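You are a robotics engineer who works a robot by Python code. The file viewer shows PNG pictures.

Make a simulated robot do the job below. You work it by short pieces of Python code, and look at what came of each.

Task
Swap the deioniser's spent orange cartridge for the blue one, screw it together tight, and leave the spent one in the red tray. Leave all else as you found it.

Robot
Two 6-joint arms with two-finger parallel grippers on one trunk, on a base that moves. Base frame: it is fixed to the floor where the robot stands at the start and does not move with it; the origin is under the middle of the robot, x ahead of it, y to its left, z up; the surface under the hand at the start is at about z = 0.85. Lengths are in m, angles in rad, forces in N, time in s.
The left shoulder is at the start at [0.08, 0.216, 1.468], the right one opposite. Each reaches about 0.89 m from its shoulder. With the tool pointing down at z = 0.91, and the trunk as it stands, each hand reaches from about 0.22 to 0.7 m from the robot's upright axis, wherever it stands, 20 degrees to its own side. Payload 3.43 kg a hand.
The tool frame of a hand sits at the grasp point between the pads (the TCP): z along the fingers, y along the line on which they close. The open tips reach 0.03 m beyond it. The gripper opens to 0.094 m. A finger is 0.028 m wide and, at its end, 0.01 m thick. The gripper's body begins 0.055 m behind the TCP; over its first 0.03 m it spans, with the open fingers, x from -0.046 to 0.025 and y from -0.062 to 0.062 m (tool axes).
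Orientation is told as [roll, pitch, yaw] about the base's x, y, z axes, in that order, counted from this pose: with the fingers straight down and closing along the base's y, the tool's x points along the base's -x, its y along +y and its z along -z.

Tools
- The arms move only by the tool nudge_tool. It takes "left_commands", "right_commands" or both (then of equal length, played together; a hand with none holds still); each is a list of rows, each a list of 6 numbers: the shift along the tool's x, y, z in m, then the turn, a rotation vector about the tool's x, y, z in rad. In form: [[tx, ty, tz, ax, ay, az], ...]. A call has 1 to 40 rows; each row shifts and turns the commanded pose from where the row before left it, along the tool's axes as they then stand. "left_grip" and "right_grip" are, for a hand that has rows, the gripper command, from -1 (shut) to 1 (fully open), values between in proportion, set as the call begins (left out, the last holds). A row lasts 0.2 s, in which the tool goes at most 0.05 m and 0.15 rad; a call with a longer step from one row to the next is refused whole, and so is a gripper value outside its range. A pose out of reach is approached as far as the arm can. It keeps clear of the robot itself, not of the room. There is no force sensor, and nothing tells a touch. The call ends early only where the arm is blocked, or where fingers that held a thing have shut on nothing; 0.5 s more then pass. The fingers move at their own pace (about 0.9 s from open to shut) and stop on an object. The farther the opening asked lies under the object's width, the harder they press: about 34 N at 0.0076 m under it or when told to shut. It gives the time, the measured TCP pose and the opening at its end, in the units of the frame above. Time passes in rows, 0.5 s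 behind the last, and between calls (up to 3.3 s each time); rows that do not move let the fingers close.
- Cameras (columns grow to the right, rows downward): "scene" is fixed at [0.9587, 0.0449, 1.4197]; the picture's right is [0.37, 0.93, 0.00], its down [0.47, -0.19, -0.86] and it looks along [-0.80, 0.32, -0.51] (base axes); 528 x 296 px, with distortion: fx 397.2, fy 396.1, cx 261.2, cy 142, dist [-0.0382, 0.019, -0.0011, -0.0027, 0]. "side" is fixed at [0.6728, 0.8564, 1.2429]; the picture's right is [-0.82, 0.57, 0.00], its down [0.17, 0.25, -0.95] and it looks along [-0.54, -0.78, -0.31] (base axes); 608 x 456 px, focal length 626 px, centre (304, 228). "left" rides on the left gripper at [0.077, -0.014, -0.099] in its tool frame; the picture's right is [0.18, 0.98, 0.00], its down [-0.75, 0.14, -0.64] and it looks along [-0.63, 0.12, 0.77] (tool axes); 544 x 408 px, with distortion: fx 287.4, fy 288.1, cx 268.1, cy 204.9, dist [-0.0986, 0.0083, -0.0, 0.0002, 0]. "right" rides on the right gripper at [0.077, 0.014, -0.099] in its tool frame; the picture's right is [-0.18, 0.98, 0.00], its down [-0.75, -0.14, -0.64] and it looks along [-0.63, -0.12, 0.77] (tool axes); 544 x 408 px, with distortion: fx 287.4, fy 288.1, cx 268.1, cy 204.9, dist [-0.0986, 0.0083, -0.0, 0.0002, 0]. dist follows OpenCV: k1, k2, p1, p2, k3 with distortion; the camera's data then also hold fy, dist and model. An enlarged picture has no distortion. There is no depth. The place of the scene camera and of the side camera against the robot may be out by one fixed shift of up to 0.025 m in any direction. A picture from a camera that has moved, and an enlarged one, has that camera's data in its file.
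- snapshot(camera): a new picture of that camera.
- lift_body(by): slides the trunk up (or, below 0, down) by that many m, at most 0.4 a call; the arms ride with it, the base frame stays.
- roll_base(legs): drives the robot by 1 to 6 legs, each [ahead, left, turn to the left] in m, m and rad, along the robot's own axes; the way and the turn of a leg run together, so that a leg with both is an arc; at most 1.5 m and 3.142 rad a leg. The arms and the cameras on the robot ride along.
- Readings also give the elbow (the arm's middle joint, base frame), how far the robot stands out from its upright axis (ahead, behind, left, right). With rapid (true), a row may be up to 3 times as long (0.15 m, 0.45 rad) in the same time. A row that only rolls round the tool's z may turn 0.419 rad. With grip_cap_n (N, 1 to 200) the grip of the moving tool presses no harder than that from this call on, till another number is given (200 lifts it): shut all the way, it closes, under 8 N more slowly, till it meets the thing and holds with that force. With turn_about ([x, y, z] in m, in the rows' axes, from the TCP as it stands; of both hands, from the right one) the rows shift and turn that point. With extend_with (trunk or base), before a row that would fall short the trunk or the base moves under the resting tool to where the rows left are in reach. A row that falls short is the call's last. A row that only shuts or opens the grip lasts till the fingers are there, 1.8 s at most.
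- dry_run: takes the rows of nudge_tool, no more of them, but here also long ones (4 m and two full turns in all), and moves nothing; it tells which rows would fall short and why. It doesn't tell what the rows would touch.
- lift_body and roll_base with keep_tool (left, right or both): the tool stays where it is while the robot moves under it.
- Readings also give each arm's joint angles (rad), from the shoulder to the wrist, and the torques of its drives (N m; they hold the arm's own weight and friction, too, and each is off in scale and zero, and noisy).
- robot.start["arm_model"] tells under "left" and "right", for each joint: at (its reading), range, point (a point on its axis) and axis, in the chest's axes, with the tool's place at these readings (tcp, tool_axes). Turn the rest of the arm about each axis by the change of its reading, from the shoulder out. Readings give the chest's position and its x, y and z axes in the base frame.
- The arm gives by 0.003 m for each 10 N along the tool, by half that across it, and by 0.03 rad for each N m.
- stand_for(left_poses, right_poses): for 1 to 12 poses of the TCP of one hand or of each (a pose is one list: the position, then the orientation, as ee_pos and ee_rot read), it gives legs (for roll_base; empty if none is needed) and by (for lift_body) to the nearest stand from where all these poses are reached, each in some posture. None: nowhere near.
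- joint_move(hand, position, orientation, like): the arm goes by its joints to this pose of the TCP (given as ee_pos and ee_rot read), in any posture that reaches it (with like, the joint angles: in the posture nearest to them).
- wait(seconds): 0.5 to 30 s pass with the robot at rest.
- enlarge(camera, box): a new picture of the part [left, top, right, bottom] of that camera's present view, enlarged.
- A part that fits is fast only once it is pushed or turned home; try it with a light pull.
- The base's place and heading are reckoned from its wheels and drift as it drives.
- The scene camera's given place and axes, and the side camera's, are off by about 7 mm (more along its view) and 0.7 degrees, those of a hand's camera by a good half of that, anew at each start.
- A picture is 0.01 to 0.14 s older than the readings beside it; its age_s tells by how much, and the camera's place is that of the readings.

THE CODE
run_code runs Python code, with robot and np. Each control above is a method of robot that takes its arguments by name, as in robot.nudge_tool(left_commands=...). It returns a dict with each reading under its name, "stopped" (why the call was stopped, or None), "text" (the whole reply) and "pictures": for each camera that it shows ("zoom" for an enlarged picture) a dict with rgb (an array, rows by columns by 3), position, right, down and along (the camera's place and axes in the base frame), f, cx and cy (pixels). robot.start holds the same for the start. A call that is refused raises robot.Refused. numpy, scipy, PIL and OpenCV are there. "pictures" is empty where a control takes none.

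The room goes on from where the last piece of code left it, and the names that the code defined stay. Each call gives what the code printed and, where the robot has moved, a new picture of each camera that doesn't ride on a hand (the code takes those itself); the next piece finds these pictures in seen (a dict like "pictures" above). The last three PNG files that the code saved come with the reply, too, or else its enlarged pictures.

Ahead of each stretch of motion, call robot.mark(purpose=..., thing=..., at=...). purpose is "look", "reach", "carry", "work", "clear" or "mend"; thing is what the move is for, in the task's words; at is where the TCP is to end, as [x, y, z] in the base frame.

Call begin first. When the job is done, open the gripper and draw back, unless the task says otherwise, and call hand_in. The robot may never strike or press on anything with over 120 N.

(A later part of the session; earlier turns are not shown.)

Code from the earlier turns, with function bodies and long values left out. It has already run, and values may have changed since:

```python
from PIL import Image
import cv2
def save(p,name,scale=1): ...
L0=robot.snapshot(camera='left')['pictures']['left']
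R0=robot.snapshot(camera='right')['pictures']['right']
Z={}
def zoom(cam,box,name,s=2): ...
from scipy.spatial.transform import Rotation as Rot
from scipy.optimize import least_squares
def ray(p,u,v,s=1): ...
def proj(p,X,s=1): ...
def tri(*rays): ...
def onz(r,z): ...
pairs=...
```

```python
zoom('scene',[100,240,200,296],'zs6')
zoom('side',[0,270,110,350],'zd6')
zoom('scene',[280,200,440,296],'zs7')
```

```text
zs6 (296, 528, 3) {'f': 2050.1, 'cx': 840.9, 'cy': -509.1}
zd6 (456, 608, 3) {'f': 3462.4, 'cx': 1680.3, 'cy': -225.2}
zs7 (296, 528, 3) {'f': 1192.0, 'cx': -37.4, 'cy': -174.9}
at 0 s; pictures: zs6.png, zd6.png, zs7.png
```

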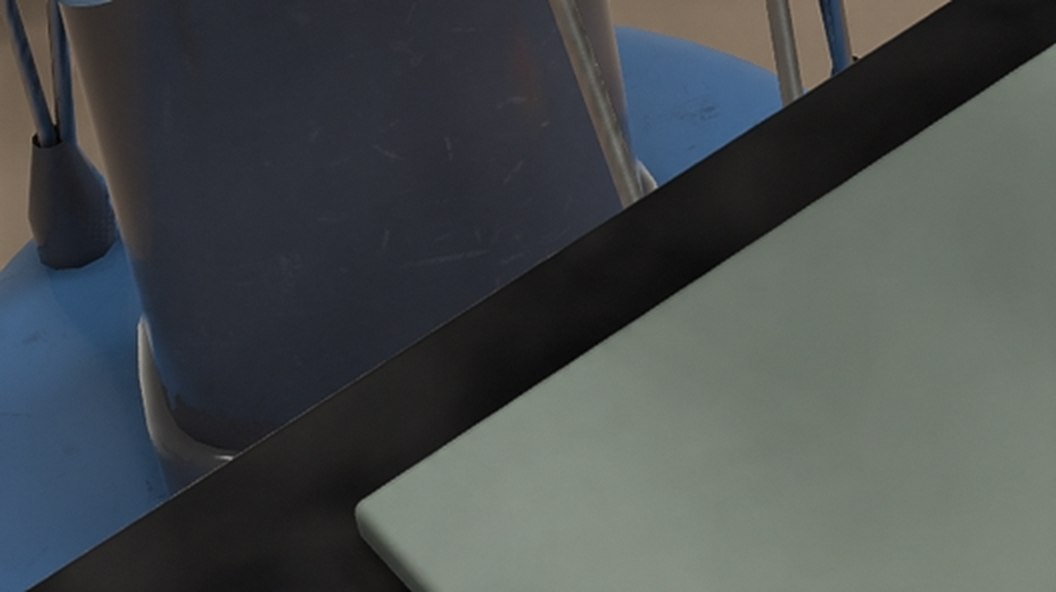

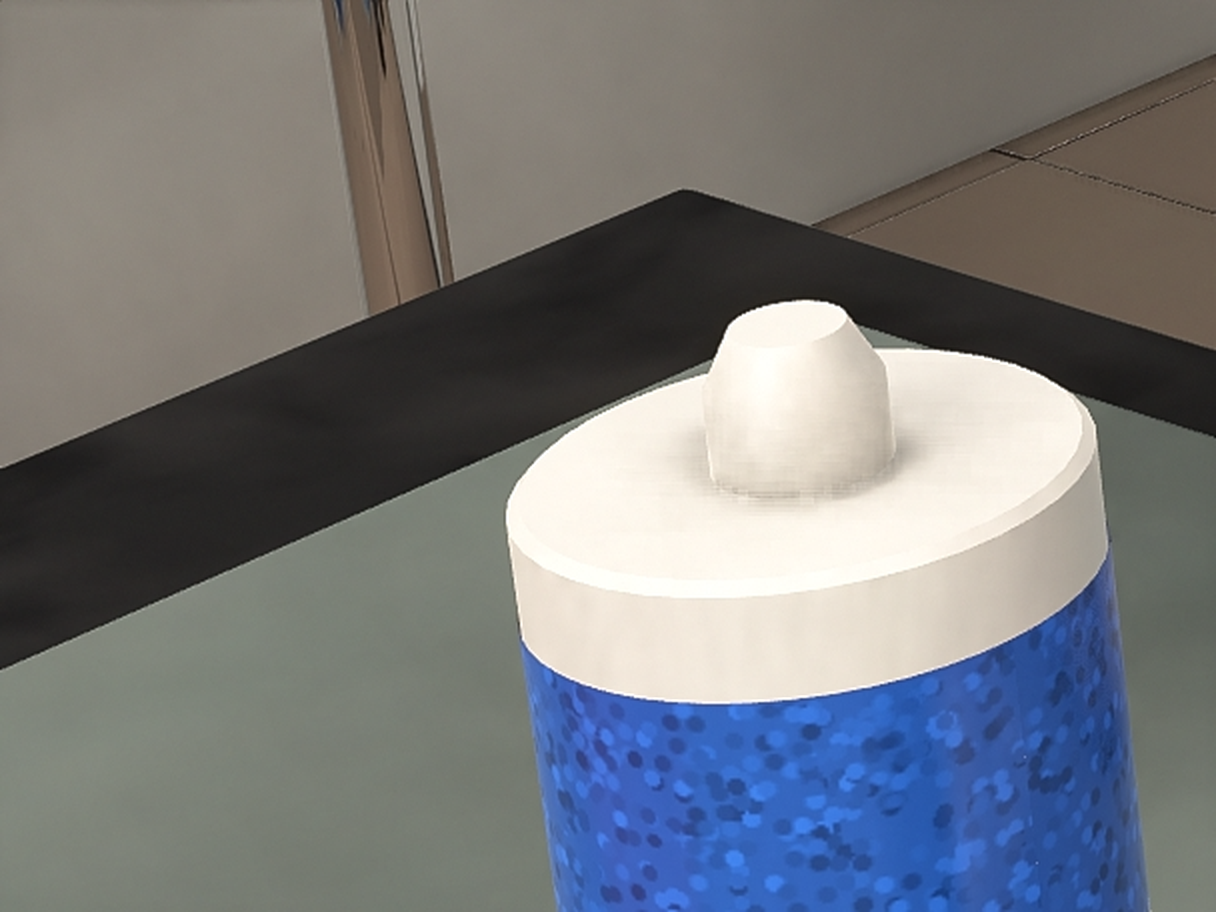

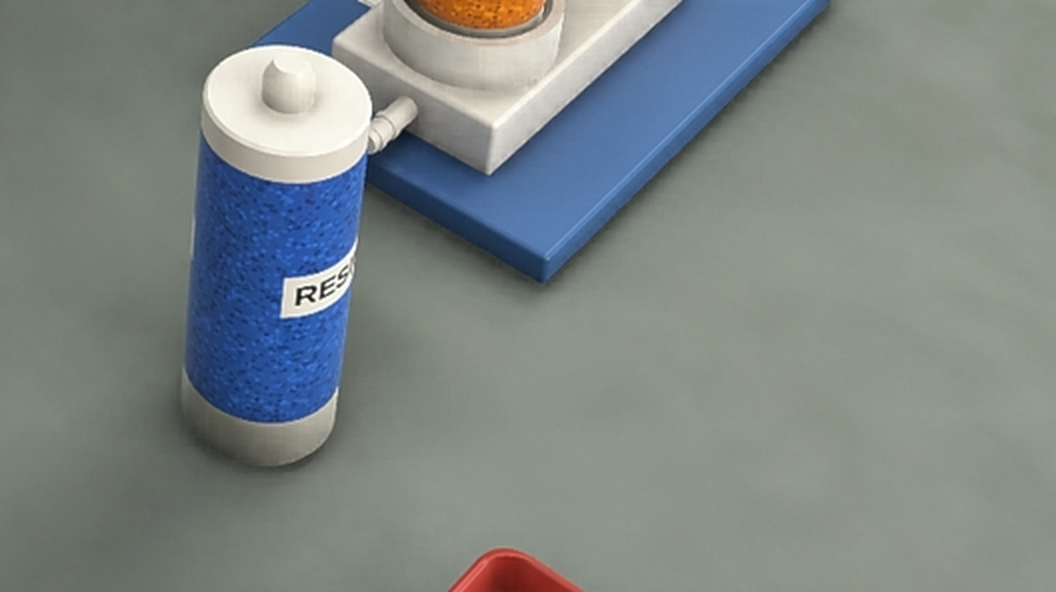

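```python
R0m=np.diag([-1.,1,-1])
def Rof(rot): return Rot.from_euler('xyz',rot).as_matrix()@R0m
def rotof(R): return Rot.from_matrix(R@R0m).as_euler('xyz')
st=robot.start
def pose(r,h): return np.array(r[h+'_ee_pos']),Rof(r[h+'_ee_rot']),r[h+'_grip_width']
PL0=pose(st,'left');PR0=pose(st,'right')
Z['L0']=L0;Z['R0']=R0
camof={k:{'s':'scene','d':'side','l':'left','r':'right'}[k[1]] for k in Z if k[0]=='z'};camof.update(L0='left',R0='right')
P={};PRI={}
def par(n,v,sig=None):
    P[n]=np.atleast_1d(np.array(v,float))
    if sig is not None: PRI[n]=(P[n].copy(),np.array(sig,float))
par('shift',[0,0,0],0.015)
for c in('scene','side'): par(c,np.zeros(6),[.004,.004,.007,.008,.008,.008])
for c in('left','right'): par(c,np.zeros(6),[.0025,.0025,.004,.005,.005,.005])
def fix(p,c,Q=None):
    Q=Q or P
    A=np.stack([p['right'],p['down'],p['along']],1)
    q=dict(p);d=Q[c]
    q['position']=p['position']+A@d[:3]+(Q['shift'] if c in('scene','side') else 0)
    B=A@Rot.from_rotvec(d[3:]).as_matrix()
    q['right'],q['down'],q['along']=B.T
    return q
def C(n): return fix(Z[n],camof[n])
OBS=[]
def ob(img,uv,fn,sig=2.,s=2): OBS.append((img,np.array(uv,float),fn,sig,s))
par('dz',[0.438,0.48,0.437])
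def D(Q,x,y,z):
    a=Q['dz'][2];return np.array([Q['dz'][0]+x*np.cos(a)-y*np.sin(a),Q['dz'][1]+x*np.sin(a)+y*np.cos(a),z])
par('bar',[.0225,.076,1.034,1.014]);par('kz',1.058);par('man',[.029,.078,.885,.863]);par('plate',[.06,.095,.853]);par('plo',0,0.02)
bar=lambda sx,sy,i:(lambda Q:D(Q,sx*Q['bar'][0],sy*Q['bar'][1],Q['bar'][2+i]))
man=lambda sx,sy,i:(lambda Q:D(Q,sx*Q['man'][0],sy*Q['man'][1],Q['man'][2+i]))
pla=lambda sx,sy,i:(lambda Q:D(Q,Q['plo'][0]+sx*Q['plate'][0],sy*Q['plate'][1],Q['man'][3] if i==0 else Q['plate'][2]))
fs=[lambda Q:D(Q,0,0,Q['kz'][0]),bar(1,-1,0),bar(-1,-1,0),bar(1,1,0),bar(-1,1,0),bar(1,-1,1),bar(1,1,1)]
for f,(a,b) in zip(fs,pairs.values()): ob('zs2',a,f);ob('zd3',b,f)
ob('zs3',(886,163),pla(1,1,0));ob('zl1',(998,603),pla(1,1,0));ob('zs3',(497,543),pla(1,-1,0));ob('zs3',(494,578),pla(1,-1,1),3);ob('zl1',(979,139),pla(-1,1,0),3);ob('zl1',(965,113),pla(-1,1,1),3)
ob('zs3',(756,78),man(1,1,0),3);ob('zl1',(935,593),man(1,1,0),3);ob('zs3',(211,249),man(-1,-1,0),3);ob('zl1',(109,515),man(-1,-1,0),3);ob('zs3',(425,368),man(1,-1,0),3);ob('zd1',(98,413),man(1,-1,0),2,1);ob('zs3',(420,433),man(1,-1,1),3);ob('zl1',(898,308),man(-1,1,1),3)
W=lambda n:(lambda Q:Q[n])
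par('lab',[.4,.43]);f=lambda Q:np.r_[Q['lab'],Q['man'][3]+.0003];ob('zs3',(214,183),f);ob('zl1',(285,296),f)
par('matc',[.43,.03]);f=lambda Q:np.r_[Q['matc'],Q['plate'][2]];ob('zs6',(353,508),f,4);ob('R0',(433,17),f,3)
par('tabc',[.43,-.03,.85],[1,1,.003]);ob('zd6',(686,186),W('tabc'),4);ob('R0',(298,48),W('tabc'))
par('nip',[.54,.29,.98]);ob('zs3',(154,285),W('nip'));ob('zd6',(786,323),W('nip'),3)
par('tip',[.013,.03,0],[.001,.0007,.0005])
def T(ps,v): return ps[0]+ps[1]@np.array(v)
tip=lambda ps,sx,sy:(lambda Q:T(ps,[sx*Q['tip'][0],sy*(ps[2]/2+Q['tip'][2]),Q['tip'][1]]))
ob('zs4',(637,402),tip(PL0,1,1),3);ob('zs4',(702,452),tip(PL0,-1,1),3);ob('zs4',(319,534),tip(PL0,-1,-1),3)
ob('zd4',(407,564),tip(PL0,1,-1),3);ob('zd4',(715,846),tip(PL0,-1,1),3)
ob('zs5',(348,538),tip(PR0,-1,-1),3);ob('zs5',(782,425),tip(PR0,-1,1),3)
ob('L0',(359,230),tip(PL0,1,-1),3);ob('L0',(750,298),tip(PL0,1,1),3);ob('L0',(711,380),tip(PL0,-1,1),3)
ob('R0',(352,288),tip(PR0,1,-1),3);ob('R0',(389,374),tip(PR0,-1,-1),3);ob('R0',(750,220),tip(PR0,1,1),3);ob('R0',(747,320),tip(PR0,-1,1),3)
par('scr',[.026,.04,.022,-.064])
scr=lambda ps,sx,sy,i:(lambda Q:T(ps,[sx*Q['scr'][0],sy*Q['scr'][1+i],Q['scr'][3]]))
ob('zs4',(741,88),scr(PL0,-1,1,0));ob('zs4',(408,147),scr(PL0,-1,-1,0));ob('zs4',(486,133),scr(PL0,-1,-1,1));ob('zd4',(651,183),scr(PL0,-1,1,0));ob('zd4',(556,148),scr(PL0,-1,1,1))
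for uv,a in zip([(306,203),(401,183),(622,137),(708,119)],[(-1,0),(-1,1),(1,1),(1,0)]): ob('zs5',uv,scr(PR0,-1,*a))
for uv,a in zip([(215,541),(400,566),(810,606),(944,615)],[(-1,0),(-1,1),(1,1),(1,0)]): ob('L0',uv,scr(PL0,1,*a),4)
for uv,a in zip([(173,604),(319,594),(755,549),(946,523)],[(-1,0),(-1,1),(1,1),(1,0)]): ob('R0',uv,scr(PR0,1,*a),4)
par('fscr',[.008,.015,-.05])
fscr=lambda ps,sx,sy:(lambda Q:T(ps,[sx*Q['fscr'][0],sy*(ps[2]/2+Q['fscr'][1]),Q['fscr'][2]]))
ob('zd4',(872,323),fscr(PL0,-1,1));ob('zd4',(953,301),fscr(PL0,1,1));ob('zd5',(92,413),fscr(PR0,-1,1));ob('zd5',(181,407),fscr(PR0,1,1));ob('zs4',(227,176),fscr(PL0,1,-1));ob('zs4',(261,204),fscr(PL0,-1,-1))
def solve(verbose=True):
    names=list(P);sz=[len(P[n]) for n in names];ix=np.cumsum([0]+sz)
    def un(x): return {n:x[ix[i]:ix[i+1]] for i,n in enumerate(names)}
    def res(x):
        Q=un(x);r=[];cc={}
        for img,uv,fn,sig,s in OBS:
            if img not in cc: cc[img]=fix(Z[img],camof[img],Q)
            r.append((proj(cc[img],fn(Q),s)[0]-uv)/sig)
        for n,(m,sg) in PRI.items(): r.append((Q[n]-m)/sg)
        return np.concatenate(r)
    so=least_squares(res,np.concatenate([P[n] for n in names]),loss='soft_l1',x_scale=0.01)
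    P.update(un(so.x));sd=un(np.sqrt(np.diag(np.linalg.pinv(so.jac.T@so.jac))))
    r=res(so.x)
    if verbose:
        for n in names: print(n,P[n],'+-',sd[n])
    print('rms',np.sqrt(np.mean(r**2)),[(o[0],tuple(o[1]),r[2*i:2*i+2].round(1)) for i,o in enumerate(OBS) if np.abs(r[2*i:2*i+2]).max()>2])
solve()
```

```text
shift [ 0.0041 -0.0053 -0.0217] +- [0.0045 0.0037 0.0039]
scene [ 0.001   0.0018 -0.0081  0.0095  0.0034  0.0025] +- [0.0038 0.0032 0.0046 0.0017 0.0019 0.0014]
side [ 0.0018 -0.0002  0.0071 -0.0017  0.0058 -0.0015] +- [0.004  0.0032 0.0044 0.0025 0.0022 0.0011]
left [-0.004   0.0005  0.0069 -0.0023 -0.0008  0.0006] +- [0.0003 0.0006 0.0008 0.0029 0.002  0.0027]
right [-0.003   0.0033  0.0094 -0.0016 -0.0035 -0.0012] +- [0.0004 0.0006 0.0008 0.0033 0.0039 0.0033]
dz [0.4384 0.4825 0.4204] +- [0.0005 0.0003 0.0018]
bar [0.0228 0.0746 1.0325 1.013 ] +- [0.0001 0.0002 0.0008 0.0009]
kz [1.0566] +- [0.0009]
man [0.0314 0.0814 0.8924 0.8712] +- [0.0004 0.0004 0.0009 0.0009]
plate [0.0642 0.099  0.8595] +- [0.0005 0.0004 0.0012]
plo [-0.] +- [0.0005]
lab [0.3965 0.4252] +- [0.0007 0.0005]
matc [0.4741 0.0066] +- [0.0014 0.0008]
tabc [ 0.4712 -0.062   0.8502] +- [0.0008 0.0015 0.0013]
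nip [0.5473 0.3116 0.9885] +- [0.0005 0.0006 0.0009]
tip [0.0134 0.0299 0.0006] +- [0.0003 0.0007 0.0002]
scr [ 0.024   0.0392  0.0215 -0.0639] +- [0.0004 0.0002 0.0002 0.0008]
fscr [ 0.0075  0.0161 -0.0484] +- [0.0002 0.0003 0.0008]
rms 0.5320613297107837 []
at 0 s; pictures: none, as the robot has not moved
```

```python
def circ(c,r,n=90):
    a=np.linspace(0,2*np.pi,n);return np.array(c)+r*np.stack([np.cos(a),np.sin(a),0*a],1)
def overlay(n,curves,out,s=2,dots=True):
    p=C(n);im=cv2.resize(Z[n]['rgb'].astype(np.uint8),None,fx=s,fy=s,interpolation=cv2.INTER_CUBIC)
    cols=[(255,0,0),(0,255,0),(255,255,0),(0,255,255),(255,0,255)]
    for i,c in enumerate(curves):
        uv=proj(p,c,s)
        for u,v in uv:
            if abs(u)<5000 and abs(v)<5000: cv2.circle(im,(int(u*16),int(v*16)),16,cols[i%5],-1,cv2.LINE_AA,4)
    Image.fromarray(im).save(out)
def fitcirc(obs,c0,r0,fixxy=False,fixz=False,fixr=False):
    def un(x):
        c=np.array(c0,float)+x[:3]*np.array([not fixxy,not fixxy,not fixz]);return c,r0+x[3]*(not fixr)
    def res(x):
        c,r=un(x);o=[]
        for n,pts in obs:
            uv=proj(C(n),circ(c,r,720),2)
            for q in pts:
                d=np.linalg.norm(uv[:-1]-q,axis=1);i=d.argmin();t=uv[i+1]-uv[i];t/=np.linalg.norm(t);e=q-uv[i];o.append(t[0]*e[1]-t[1]*e[0])
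        return np.r_[o,x*1]
    so=least_squares(res,np.zeros(4),x_scale=1e-3,diff_step=None)
    return (*un(so.x),round(float(np.sqrt(np.mean(so.fun**2))),2))
K=D(P,0,0,P['kz'][0])
print('knob top',fitcirc([('zs2',[(463,108),(699,122),(570,62),(590,167)]),('zd3',[(438,228),(731,232),(584,177),(584,280)])],K,.022))
print('knob low',fitcirc([('zs2',[(585,247),(500,230),(660,237)]),('zd3',[(584,392),(480,376),(690,375)])],K-[0,0,.017],.022,fixxy=True))
print('knob neck',fitcirc([('zs2',[(570,261),(505,238),(615,252)]),('zd3',[(587,420),(510,396),(664,396)])],K-[0,0,.024],.012,fixxy=True))
print('knob hole',fitcirc([('zs2',[(556,112),(607,113),(581,101),(581,124)]),('zd3',[(552,226),(616,226),(584,215),(584,238)])],K,.005))
B=P['nip'].copy()
print('blue capband',fitcirc([('zd6',[(523,643),(600,690),(720,704),(900,677),(1050,614),(1108,552)]),('zs3',[(40,375),(90,425),(170,442),(230,427),(258,398)])],B-[0,0,.02],.023))
print('blue top',fitcirc([('zd6',[(508,528),(600,588),(700,598),(900,569),(1050,498),(1097,435)]),('zs3',[(41,335),(90,390),(175,407),(235,388)])],B-[0,0,.012],.023))
print('blue lowband',fitcirc([('zs7',[(187,372),(220,412),(270,423),(315,412),(336,390)]),('zd2',[(312,705),(400,733),(500,708),(566,650)]),('zr1',[(967,235),(985,170),(1030,122),(1080,97)])],B-[0,0,.11],.023))
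print('blue bottom',fitcirc([('zs7',[(184,420),(215,454),(265,466),(310,456),(333,432)]),('zd2',[(324,790),(410,821),(510,797),(574,725)]),('zr1',[(926,215),(945,160),(990,112),(1050,88)])],B-[0,0,.13],.023))
O=D(P,0,-.045,1.0);Cb=D(P,0,.045,1.0)
print('orange capband',fitcirc([('zd3',[(163,530),(220,567),(300,577),(370,570),(408,560)]),('zs2',[(263,475),(320,527),(410,549),(480,538),(523,513)])],O,.023))
print('carbon capband',fitcirc([('zd3',[(721,690),(780,734),(900,753),(1000,737),(1053,698)]),('zs2',[(706,343),(750,339),(792,315)])],Cb,.023))
print(O,Cb)
print('or socket top outer',fitcirc([('zs3',[(283,195),(330,243),(410,263),(480,249),(520,205)]),('zd1',[(278,735),(330,790),(420,807),(510,782),(553,720)])],O-[0,0,.09],.03))
print('or lowband',fitcirc([('zs3',[(314,190),(350,223),(415,238),(470,228),(497,200)]),('zd1',[(306,730),(350,768),(415,778),(480,763),(522,720)])],O-[0,0,.09],.023))
for n,uv in [('zr1',(1030,497)),('zr1',(1031,700)),('zr1',(472,722))]: print([onz(ray(C(n),*uv,2),z) for z in (.88,.89,.9)])
for n,uv in [('zr1',(940,452)),('zr1',(452,678)),('zr1',(955,655))]: print([onz(ray(C(n),*uv,2),z) for z in (.857,)])
print(tri(ray(C('zr1'),1025,499,2),ray(C('zs7'),500,549,2)))
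```

```text
knob top (array([0.4384, 0.4823, 1.0565]), np.float64(0.020058342973805227), 0.52)
knob low (array([0.4384, 0.4825, 1.041 ]), np.float64(0.02068346302742345), 0.57)
knob neck (array([0.4384, 0.4825, 1.0328]), np.float64(0.010931424862381234), 0.47)
knob hole (array([0.4386, 0.4825, 1.0566]), np.float64(0.004394136446351119), 0.25)
blue capband (array([0.5474, 0.3125, 0.967 ]), np.float64(0.022727878665405838), 0.86)
blue top (array([0.5474, 0.3121, 0.9758]), np.float64(0.02243069739654214), 1.56)
blue lowband (array([0.5472, 0.3126, 0.8773]), np.float64(0.022524005348478402), 1.5)
blue bottom (array([0.5474, 0.313 , 0.8592]), np.float64(0.022268401163062508), 1.39)
orange capband (array([0.4578, 0.4386, 1.0028]), np.float64(0.022970266036390144), 0.85)
carbon capband (array([0.419 , 0.526 , 1.0028]), np.float64(0.023109207175264154), 0.46)
[0.4568 0.4414 1.    ] [0.4201 0.5236 1.    ]
or socket top outer (array([0.4573, 0.4382, 0.9103]), np.float64(0.028909241839386205), 1.79)
or lowband (array([0.4579, 0.4387, 0.9131]), np.float64(0.022863017821476348), 0.76)
[array([0.655 , 0.3527, 0.88  ]), array([0.648 , 0.3422, 0.89  ]), array([0.641 , 0.3316, 0.9   ])]
[array([0.7648, 0.4025, 0.88  ]), array([0.7539, 0.3902, 0.89  ]), array([0.743 , 0.3778, 0.9   ])]
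[array([0.7334, 0.1568, 0.88  ]), array([0.7236, 0.1532, 0.89  ]), array([0.7138, 0.1497, 0.9   ])]
[array([0.6438, 0.3335, 0.857 ])]
[array([0.7252, 0.1537, 0.857 ])]
[array([0.7532, 0.3826, 0.857 ])]
(array([0.6417, 0.3287, 0.8993]), [0.0017, 0.0017])
at 0 s; pictures: none, as the robot has not moved
```

```python
def rel(p0,R0_,p1,R1): return list(R0_.T@(np.array(p1)-p0))+list(Rot.from_matrix(R0_.T@R1).as_rotvec())
print(robot.dry_run(left_commands=[rel(PL0[0],PL0[1],[.4384,.4825,1.10],Rof([0,0,0]))])['text'])
print(robot.dry_run(right_commands=[rel(PR0[0],PR0[1],[.4384,.4825,1.10],Rof([0,0,0]))])['text'])
r=robot.stand_for(left_poses=[[.4384,.4825,1.045,0,0,-1.15],[.4384,.4825,1.10,0,0,-1.15]],right_poses=[[.4384,.4825,1.11,0,0,0],[.458,.4386,1.0,0,0,2.0],[.547,.3125,.965,0,0,2.0],[.547,.3125,1.04,0,0,2.0],[.72,.275,.965,0,0,2.0]])
print(r['text'])
def margins(base,h,p,ch=1.4677):
    x,y,a=base;s=1 if h=='left' else -1
    sh=np.array([x+.0797*np.cos(a)-s*.2156*np.sin(a),y+.0797*np.sin(a)+s*.2156*np.cos(a)])
    d=np.array(p[:2])-sh;r=np.linalg.norm(d);dz=p[2]+.205-ch;L=np.hypot(r,dz)
    er=r-.3035;zmax=ch-.205+.1004-np.sqrt(max(.3643**2-er**2,0))
    return dict(r=round(r,3),reach_left=round(.684-L,3),zmax=round(zmax,3),az=round(np.arctan2(d[1],d[0]),2))
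for base in [(.027,.012,.82),(.027,.012,.78)]:
    print(base)
    for h,p in [('right',[.4384,.4825,1.068]),('left',[.4384,.4825,1.045]),('right',[.458,.4386,1.0]),('right',[.547,.3125,.965]),('right',[.72,.275,.965])]: print(h,p,margins(base,h,p))
```

```text
left hand would fall short: row 1 (row 1: joint 5 at its end (1 is at the shoulder); short by 0.161 m and 0.0 rad; no clear posture reaches the last pose from here; it does with the base 0.0 m ahead and -0.2 to the left; it does with the tool turned by [0.192, -0.192, 0.0] rad about the base axes; with extend_with the robot looks for a place from which the rows are in reach)
right hand would fall short: row 1 (row 1: the arm is stretched; short by 0.166 m and 0.0 rad; no clear posture reaches the last pose from here; it does with the base 0.0 m ahead and 0.2 to the left; with extend_with the robot looks for a place from which the rows are in reach)
legs: None
by: None
(0.027, 0.012, 0.82)
right [0.4384, 0.4825, 1.068] {'r': np.float64(0.594), 'reach_left': np.float64(0.059), 'zmax': np.float64(1.143), 'az': np.float64(1.23)}
left [0.4384, 0.4825, 1.045] {'r': np.float64(0.579), 'reach_left': np.float64(0.065), 'zmax': np.float64(1.125), 'az': np.float64(0.48)}
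right [0.458, 0.4386, 1.0] {'r': np.float64(0.56), 'reach_left': np.float64(0.065), 'zmax': np.float64(1.104), 'az': np.float64(1.17)}
right [0.547, 0.3125, 0.965] {'r': np.float64(0.496), 'reach_left': np.float64(0.105), 'zmax': np.float64(1.054), 'az': np.float64(0.9)}
right [0.72, 0.275, 0.965] {'r': np.float64(0.596), 'reach_left': np.float64(0.018), 'zmax': np.float64(1.146), 'az': np.float64(0.63)}
(0.027, 0.012, 0.78)
right [0.4384, 0.4825, 1.068] {'r': np.float64(0.603), 'reach_left': np.float64(0.05), 'zmax': np.float64(1.156), 'az': np.float64(1.23)}
left [0.4384, 0.4825, 1.045] {'r': np.float64(0.57), 'reach_left': np.float64(0.074), 'zmax': np.float64(1.114), 'az': np.float64(0.48)}
right [0.458, 0.4386, 1.0] {'r': np.float64(0.569), 'reach_left': np.float64(0.057), 'zmax': np.float64(1.114), 'az': np.float64(1.17)}
right [0.547, 0.3125, 0.965] {'r': np.float64(0.505), 'reach_left': np.float64(0.098), 'zmax': np.float64(1.06), 'az': np.float64(0.91)}
right [0.72, 0.275, 0.965] {'r': np.float64(0.604), 'reach_left': np.float64(0.011), 'zmax': np.float64(1.157), 'az': np.float64(0.64)}
at 0 s; pictures: scene, side
```

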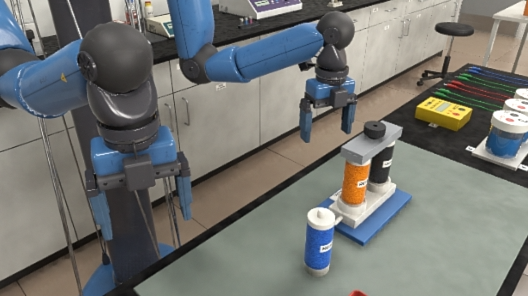

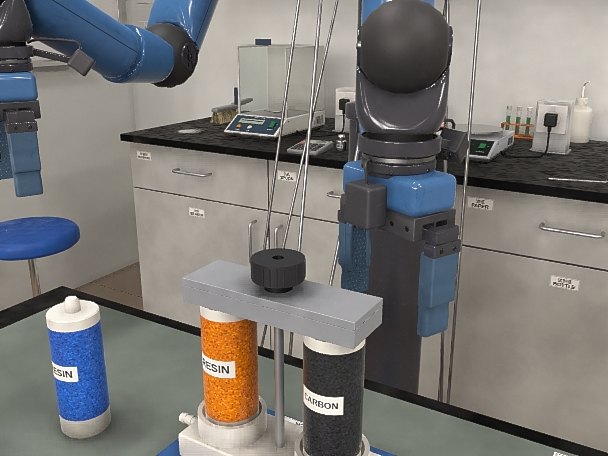

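```python
robot.mark(purpose='reach',thing="deioniser's screw knob",at=[0.353,0.432,1.064])
r=robot.roll_base(legs=[[0.03,0,0.82]])
print(r['text'])
last=r
def zoom(cam,box,name,s=2,sv=True):
    p=robot.enlarge(camera=cam,box=box)['pictures']['zoom']
    Z[name]=p;camof[name]=cam
    if sv: save(p,name+'.png',s)
    return p
def snap(cam,name,s=2,sv=True):
    r=robot.snapshot(camera=cam);p=r['pictures'][cam]
    Z[name]=p;camof[name]=cam
    if sv: save(p,name+'.png',s)
    return r
rr=snap('right','R1');print(rr['text'])
snap('left','L1')
```

```text
t: 2.4
left_ee_pos: [-0.0891, 0.5523, 0.999]
left_ee_rot: [0.001, -0.002, 0.794]
left_grip_width: 0.0943
left_joint angles: [0.836, -0.024, 0.0, 2.032, 0.0, -2.005, -0.836]
left_joint torques: [-0.71, 5.19, -0.67, 5.41, -0.12, 0.12, 0.07]
left_elbow: [-0.0707, 0.248, 1.1038]
right_ee_pos: [0.3648, 0.4233, 1.0639]
right_ee_rot: [-0.001, 0.001, 0.793]
right_grip_width: 0.094
right_joint angles: [-0.529, 0.532, 0.0, 1.459, -0.002, -1.99, 0.529]
right_joint torques: [-0.06, 17.32, -0.54, 6.77, 0.0, -0.07, 0.07]
right_elbow: [0.2868, 0.1256, 1.1736]
trunk travel left (down, up): [-0.799, 0.041]
robot x, y, heading: [0.0253, 0.0114, 0.795]
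stands out: [0.582, 0.404, 0.524, 0.354]
chest position: [0.0287, 0.0111, 1.4679]
chest axes: [[0.7011, 0.713, 0.0004], [-0.713, 0.7011, -0.0002], [-0.0004, -0.0001, 1.0]]
taken
at 2 s; pictures: scene, side, R1.png, L1.png
```

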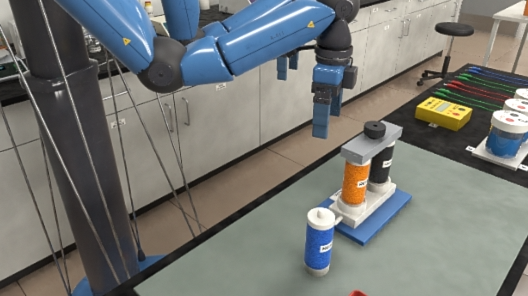

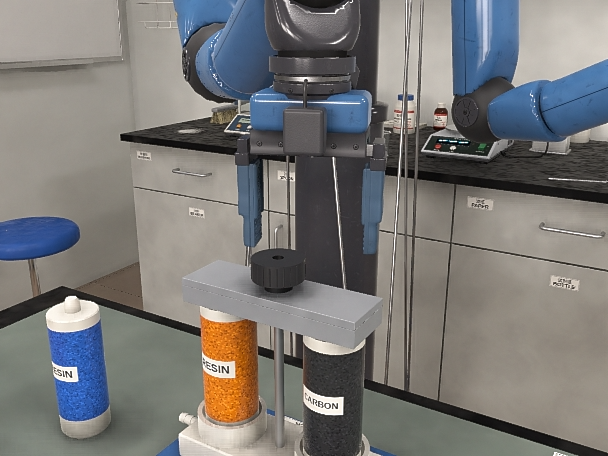

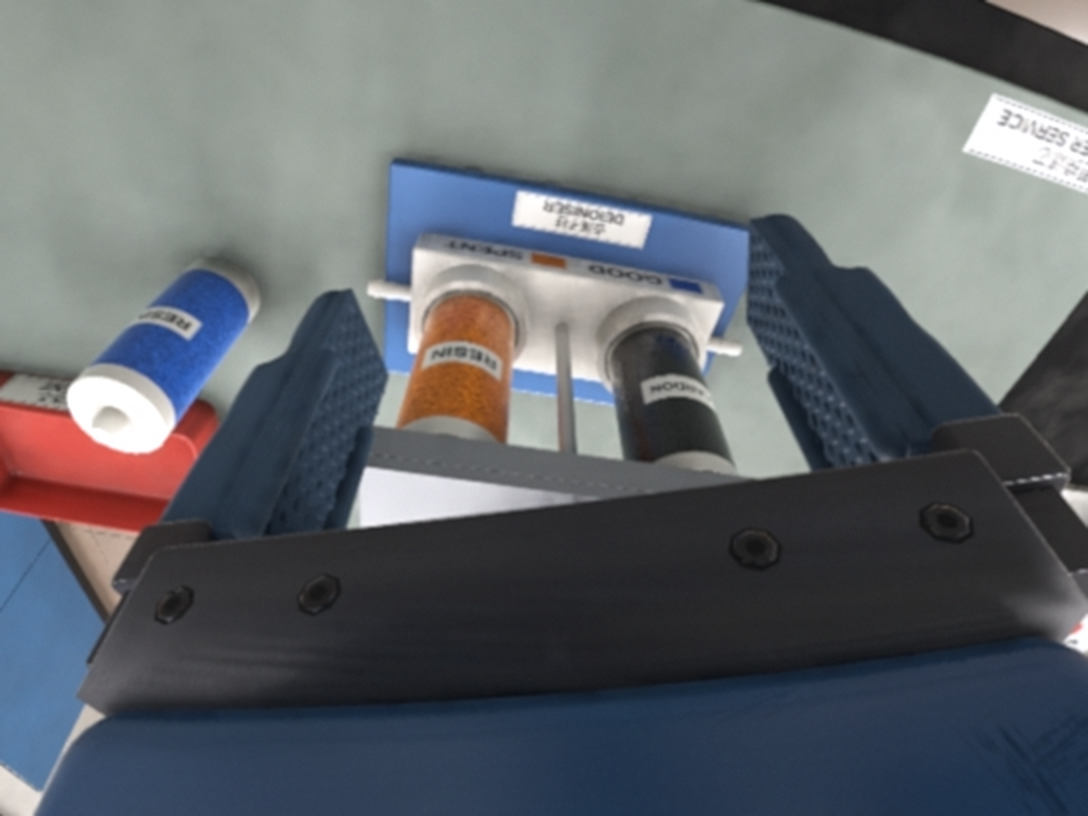

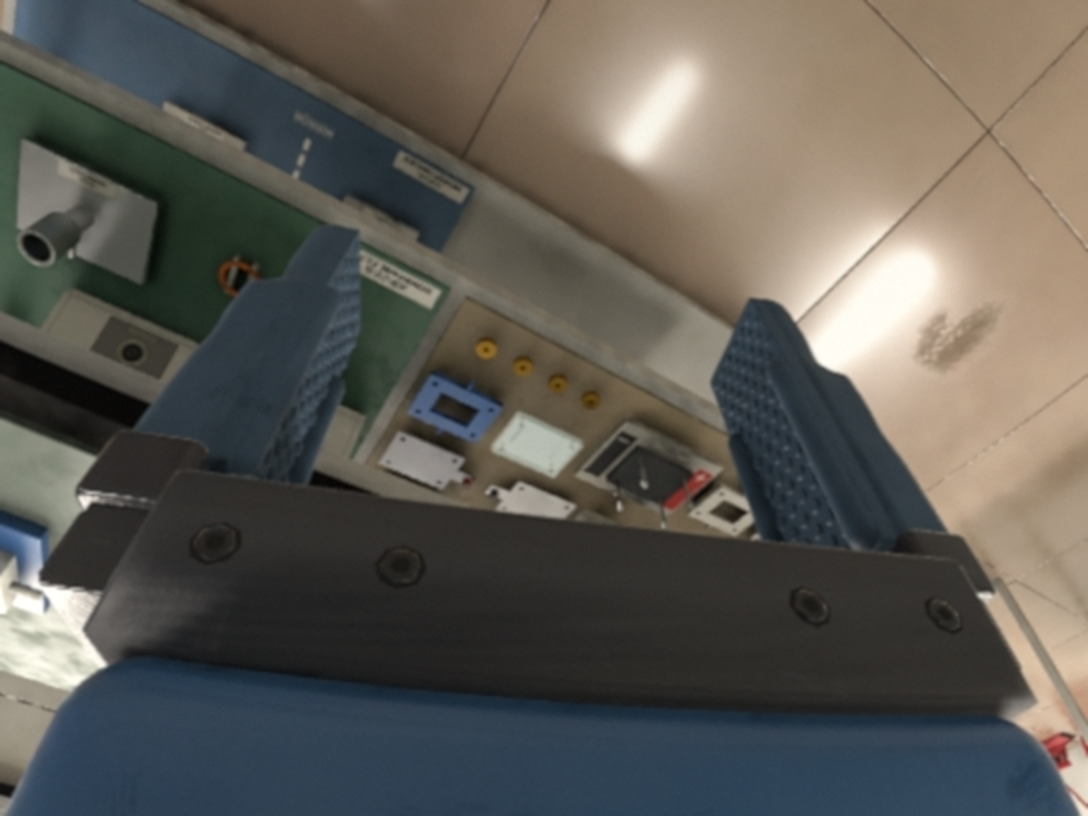

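```python
PR1=pose(r,'right');PL1=pose(r,'left')
zoom('scene',[290,70,400,145],'zs8')
zoom('side',[225,125,400,262],'zd7')
zoom('right',[175,65,385,250],'zr2')
```

```text
at 2 s; pictures: zs8.png, zd7.png, zr2.png
```

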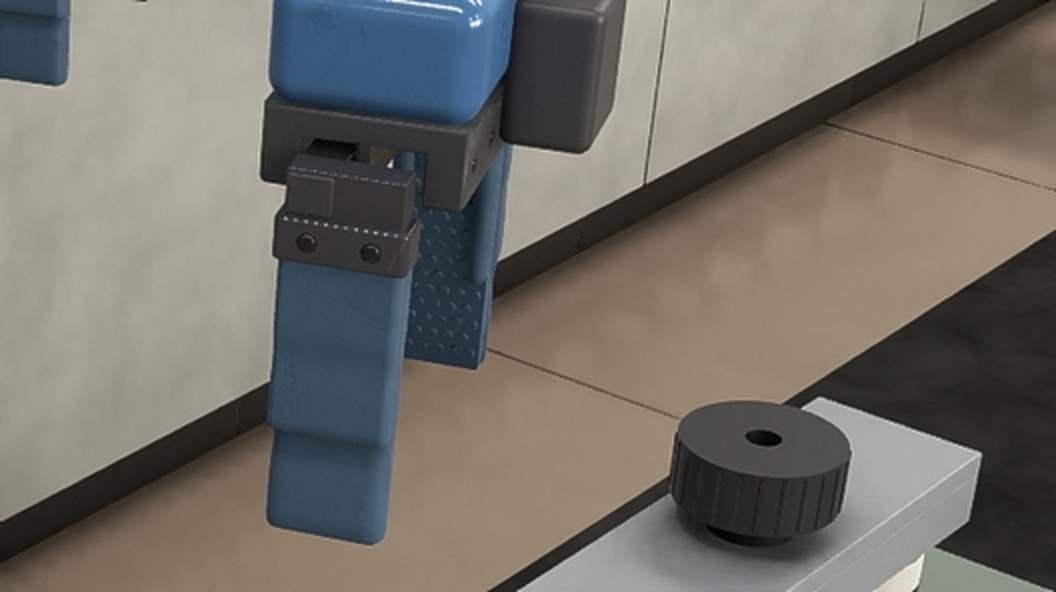

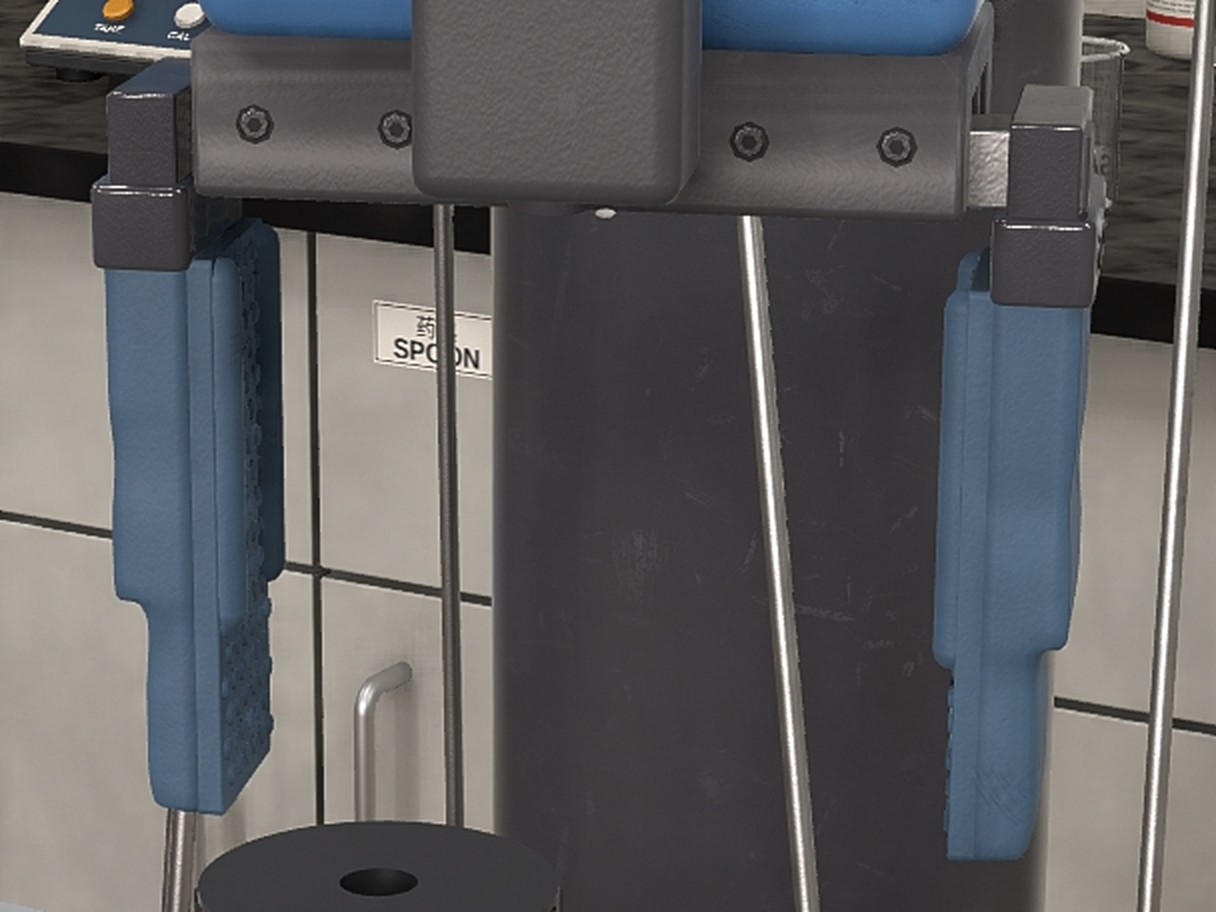

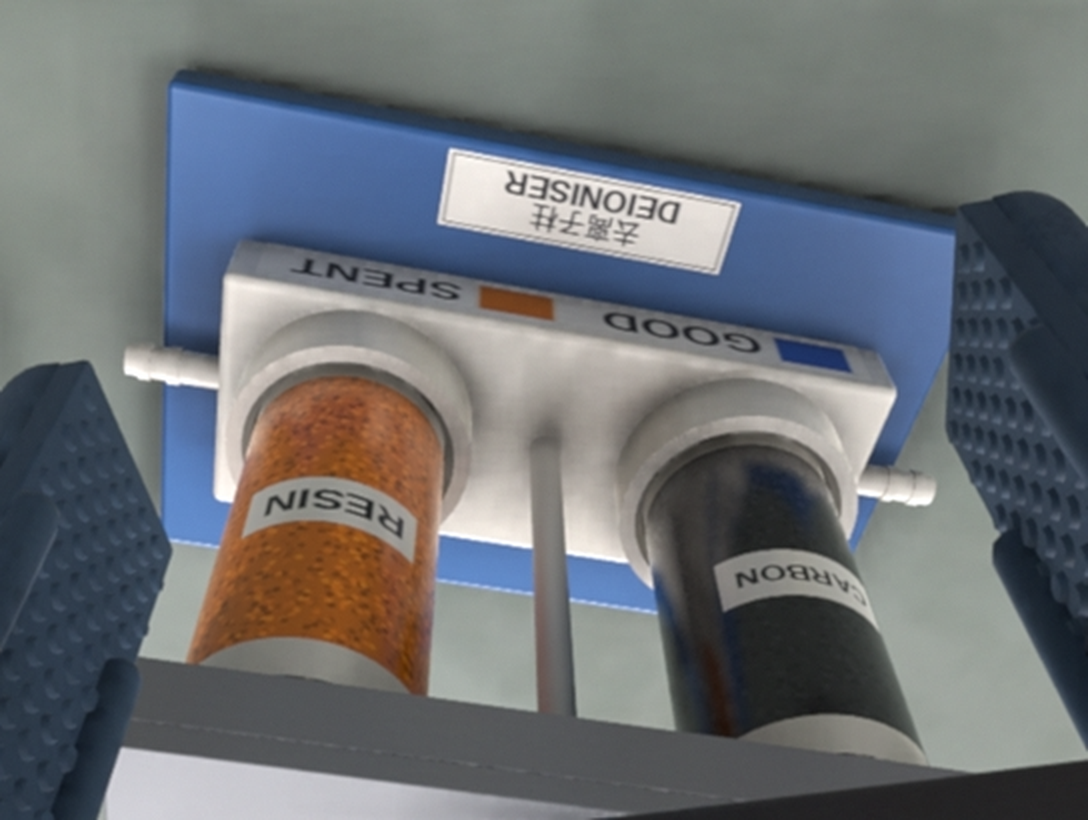

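```python
par('odo',[0,0,0],[.01,.01,.03])
for n in('L0','R0','zl1','zr1'): Z[n]['old']=True
CUR=[P]
def odoR(Q): return Rot.from_euler('z',Q['odo'][2]).as_matrix(),np.r_[Q['odo'][:2],0]
def fix(p,c,Q=None):
    Q=Q or P;CUR[0]=Q
    A=np.stack([p['right'],p['down'],p['along']],1)
    q=dict(p);d=Q[c]
    pos=p['position']+A@d[:3]+(Q['shift'] if c in('scene','side') else 0)
    B=A@Rot.from_rotvec(d[3:]).as_matrix()
    if p.get('old'):
        Ro,to=odoR(Q);pos=Ro@pos+to;B=Ro@B
    q['position']=pos;q['right'],q['down'],q['along']=B.T
    return q
par('eL0',[0,0,0],.001);par('eR0',[0,0,0],.001)
def T(ps,v):
    X=ps[0]+ps[1]@np.array(v)
    if ps is PL0 or ps is PR0:
        Q=CUR[0];Ro,to=odoR(Q);X=Ro@X+to+Q['eL0' if ps is PL0 else 'eR0']
    return X
for uv,a in zip([(254,124),(396,129),(749,142),(897,146)],[(-1,0),(-1,1),(1,1),(1,0)]): ob('zd7',uv,scr(PR1,-1,*a))
ob('zd7',(221,815),tip(PR1,-1,-1),3);ob('zd7',(269,748),tip(PR1,1,-1),3);ob('zd7',(947,859),tip(PR1,-1,1),3)
ob('zs8',(306,243),fscr(PR1,1,-1));ob('zs8',(370,253),fscr(PR1,-1,-1));ob('zs8',(477,369),tip(PR1,-1,1),3)
ob('zr2',(170,83),pla(-1,-1,0),3);ob('zr2',(179,68),pla(-1,-1,1),3);ob('zr2',(223,274),man(-1,-1,0),3);ob('zr2',(238,239),man(-1,-1,1),3);ob('zr2',(897,390),man(-1,1,0),3);ob('zr2',(880,351),man(-1,1,1),3);ob('zr2',(214,499),man(1,-1,0),3)
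ob('zr2',(449,148),lambda Q:np.r_[Q['lab'],Q['man'][3]+.0003])
solve()
K=D(P,0,0,P['kz'][0]);print(K)
for n in('R1',):
    print([onz(ray(C(n),*uv,2),.899) for uv in[(0,404),(0,508),(150,530),(222,420)]])
```

```text
shift [ 0.0042 -0.0023 -0.0207] +- [0.0045 0.0043 0.0039]
scene [ 0.0015  0.0021 -0.0073  0.0092  0.0007  0.0012] +- [0.0041 0.0033 0.005  0.0017 0.0031 0.002 ]
side [ 0.0018 -0.0005  0.0095 -0.0023  0.005  -0.0023] +- [0.004  0.0033 0.0051 0.0024 0.0037 0.0016]
left [-0.0037  0.0003  0.0061 -0.0032 -0.001   0.0005] +- [0.001  0.0009 0.001  0.0029 0.002  0.0027]
right [-0.0024  0.0025  0.0084  0.0001 -0.0049 -0.0002] +- [0.001  0.0009 0.0009 0.0027 0.0032 0.0028]
dz [0.4377 0.4839 0.4233] +- [0.0004 0.0004 0.0034]
bar [0.0228 0.0745 1.0329 1.0135] +- [0.0002 0.0002 0.0008 0.0008]
kz [1.0571] +- [0.0008]
man [0.0313 0.0816 0.893  0.8719] +- [0.0003 0.0004 0.0009 0.0009]
plate [0.0642 0.099  0.8603] +- [0.0004 0.0004 0.0012]
plo [-0.0001] +- [0.0004]
lab [0.3959 0.4266] +- [0.0005 0.0004]
matc [0.4745 0.0086] +- [0.002  0.0013]
tabc [ 0.4709 -0.0599  0.8505] +- [0.0018 0.0018 0.0014]
nip [0.5467 0.3136 0.989 ] +- [0.0007 0.0007 0.0008]
tip [0.0135 0.0299 0.0007] +- [0.0002 0.0007 0.0002]
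scr [ 0.0241  0.0392  0.0215 -0.0639] +- [0.0004 0.0002 0.0001 0.0008]
fscr [ 0.0075  0.0159 -0.0483] +- [0.0001 0.0004 0.0008]
odo [0.0012 0.0001 0.003 ] +- [0.0016 0.0018 0.0037]
eL0 [-0.0005  0.0001  0.0004] +- [0.001  0.0009 0.0003]
eR0 [-0.0012  0.0007  0.0002] +- [0.0007 0.0007 0.0004]
rms 0.5094409227058114 [('R0', (np.float64(433.0), np.float64(17.0)), array([0.2, 2. ]))]
[0.4377 0.4839 1.0571]
[array([0.6871, 0.212 , 0.899 ]), array([0.8159, 0.2129, 0.899 ]), array([0.76  , 0.3272, 0.899 ]), array([0.6089, 0.3468, 0.899 ])]
at 2 s; pictures: none, as the robot has not moved
```

```python
from scipy.interpolate import PchipInterpolator
CMD={'right':[np.array(last['right_ee_pos']),np.array([0,0,.7935])],'left':[np.array(last['left_ee_pos']),np.array([0,0,.7935])]}
LOG=[]
def g(w): return float(np.clip(-1+2*w/0.094,-1,1))
def rows_from(h,poses):
    p,e=CMD[h];R=Rof(e);rows=[]
    for q in poses:
        R1=Rof(q[3:]);rows.append([float(v) for v in rel(p,R,q[:3],R1)]);p=np.array(q[:3]);R=R1
    return rows
def cur(h): return np.r_[CMD[h][0],CMD[h][1]]
def full(w): return np.array(w if len(w)==6 else [w[0],w[1],w[2],0,0,w[3]],float)
def path(h,keys,start=None):
    """keys: [(row index, [x,y,z,yaw]), ...] -> one pose per row, smooth"""
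    t=[0]+[k[0] for k in keys];Y=[cur(h) if start is None else start]+[full(k[1]) for k in keys]
    return PchipInterpolator(t,np.array(Y))(np.arange(1,t[-1]+1))
def show(r,hs=('right',)):
    print('t',r['t'],'stopped',r['stopped'],'chest z',r['chest position'][2])
    for h in hs:
        print(' ',h,'pos',np.array(r[h+'_ee_pos']),'err',np.array(r[h+'_ee_pos'])-CMD[h][0],'rot',r[h+'_ee_rot'],'cmd',CMD[h][1],'w',r[h+'_grip_width'])
        print('    q',r[h+'_joint angles'],'tau',r[h+'_joint torques'])
def go(right=None,left=None,rg=None,lg=None,quiet=False,**kw):
    global last
    a={}
    if right is not None: a['right_commands']=rows_from('right',right)
    if left is not None: a['left_commands']=rows_from('left',left)
    if rg is not None: a['right_grip']=rg
    if lg is not None: a['left_grip']=lg
    r=robot.nudge_tool(**a,**kw);last=r
    for h,ps in(('right',right),('left',left)):
        if ps is not None: CMD[h]=[np.array(ps[-1][:3]),np.array(ps[-1][3:])]
    LOG.append((cur('right'),cur('left'),{k:v for k,v in r.items() if k!='pictures'}))
    if not quiet or r['stopped']: show(r,[h for h,ps in(('right',right),('left',left)) if ps is not None])
    if r['stopped']: print(r['text'])
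    return r
def dry(right=None,left=None):
    a={}
    if right is not None: a['right_commands']=rows_from('right',right)
    if left is not None: a['left_commands']=rows_from('left',left)
    for v in a.values():
        v=np.array(v);print('max step',np.linalg.norm(v[:,:3],axis=1).max(),np.linalg.norm(v[:,3:],axis=1).max())
    t=robot.dry_run(**a)['text'];print(t);return t
kx,ky=K[:2]
ps=path('right',[(5,[.380,.436,1.098,0]),(13,[kx,ky,1.096,0]),(17,[kx,ky,1.0675,0])])
ps[:,5]=np.linspace(.7935,-1.65,18)[1:]
t=dry(right=ps)
if 'short' not in t or 'no row' in t:
    robot.mark(purpose='reach',thing="deioniser's screw knob",at=[kx,ky,1.0675])
    go(right=ps,rg=g(.06))
    zoom('scene',[325,75,435,155],'zs9');zoom('side',[200,160,365,305],'zd8');snap('right','R2')
```

```text
max step 0.012848899518038305 0.14373529411764716
right hand would fall short: row 2, 3 (row 2: joint 5 at its end (1 is at the shoulder); short by 0.008 m and 0.087 rad; another posture of the arm reaches the last pose; with extend_with the robot looks for a place from which the rows are in reach)
at 2 s; pictures: scene, side
```

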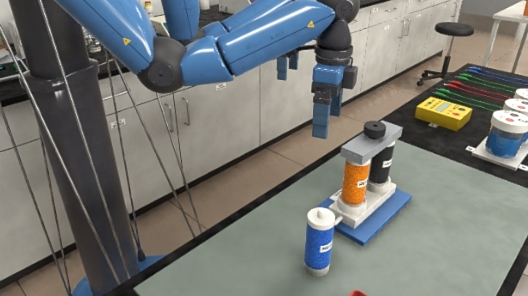

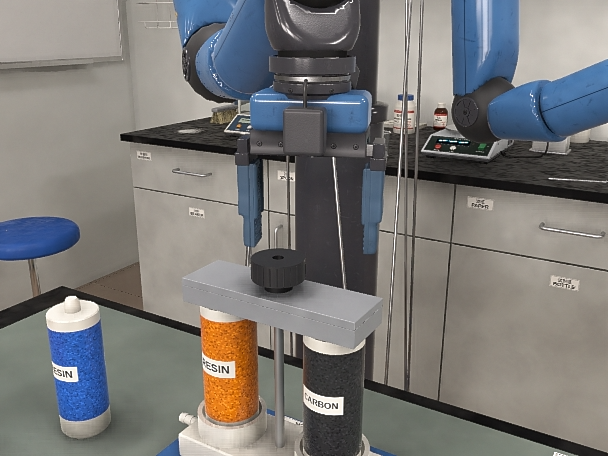

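```python
BASE=(0.0287,0.0111,0.794)
def ok(t): return 'would fall short' not in t
ps=path('right',[(4,[.372,.452,1.088,0]),(7,[.392,.474,1.099,0]),(13,[kx,ky,1.096,0]),(17,[kx,ky,1.0675,0])])
ps[:,5]=np.linspace(.7935,-1.65,18)[1:]
for q in ps: print(q[:3],round(margins(BASE,'right',q)['zmax']-q[2],3),round(np.hypot(q[0]-kx,q[1]-ky),3))
t=dry(right=ps)
if ok(t):
    robot.mark(purpose='reach',thing="deioniser's screw knob",at=[kx,ky,1.0675])
    go(right=ps,rg=g(.06))
    zoom('scene',[325,75,435,155],'zs9');zoom('side',[200,160,365,305],'zd8');snap('right','R2')
```

```text
[0.3654 0.4304 1.071 ] 0.006 0.09
[0.3669 0.4376 1.0774] 0.006 0.085
[0.3692 0.4448 1.0831] 0.006 0.079
[0.372 0.452 1.088] 0.008 0.073
[0.3769 0.4603 1.0929] 0.012 0.065
[0.3843 0.4686 1.0971] 0.019 0.056
[0.392 0.474 1.099] 0.025 0.047
[0.4003 0.4768 1.0989] 0.03 0.038
[0.4101 0.4792 1.0987] 0.037 0.028
[0.4202 0.4811 1.0982] 0.044 0.018
[0.429  0.4826 1.0977] 0.049 0.009
[0.4353 0.4836 1.0969] 0.055 0.002
[0.4377 0.4839 1.096 ] 0.057 0.0
[0.4377 0.4839 1.0928] 0.06 0.0
[0.4377 0.4839 1.0861] 0.067 0.0
[0.4377 0.4839 1.0773] 0.076 0.0
[0.4377 0.4839 1.0675] 0.086 0.0
max step 0.01195247858909517 0.14373529411764716
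every row is in reach
t 6.3 stopped None chest z 1.4667
  right pos [0.4373 0.4836 1.0681] err [-0.0004 -0.0003  0.0006] rot [0.003, -0.005, -1.654] cmd [ 0.    0.   -1.65] w 0.0603
    q [-0.438, 0.789, 0.0, 1.009, -0.003, -1.798, 2.883] tau [-0.93, 21.19, -0.5, 7.21, -0.1, -0.1, 0.03]
at 6 s; pictures: scene, side, zs9.png, zd8.png, R2.png
```

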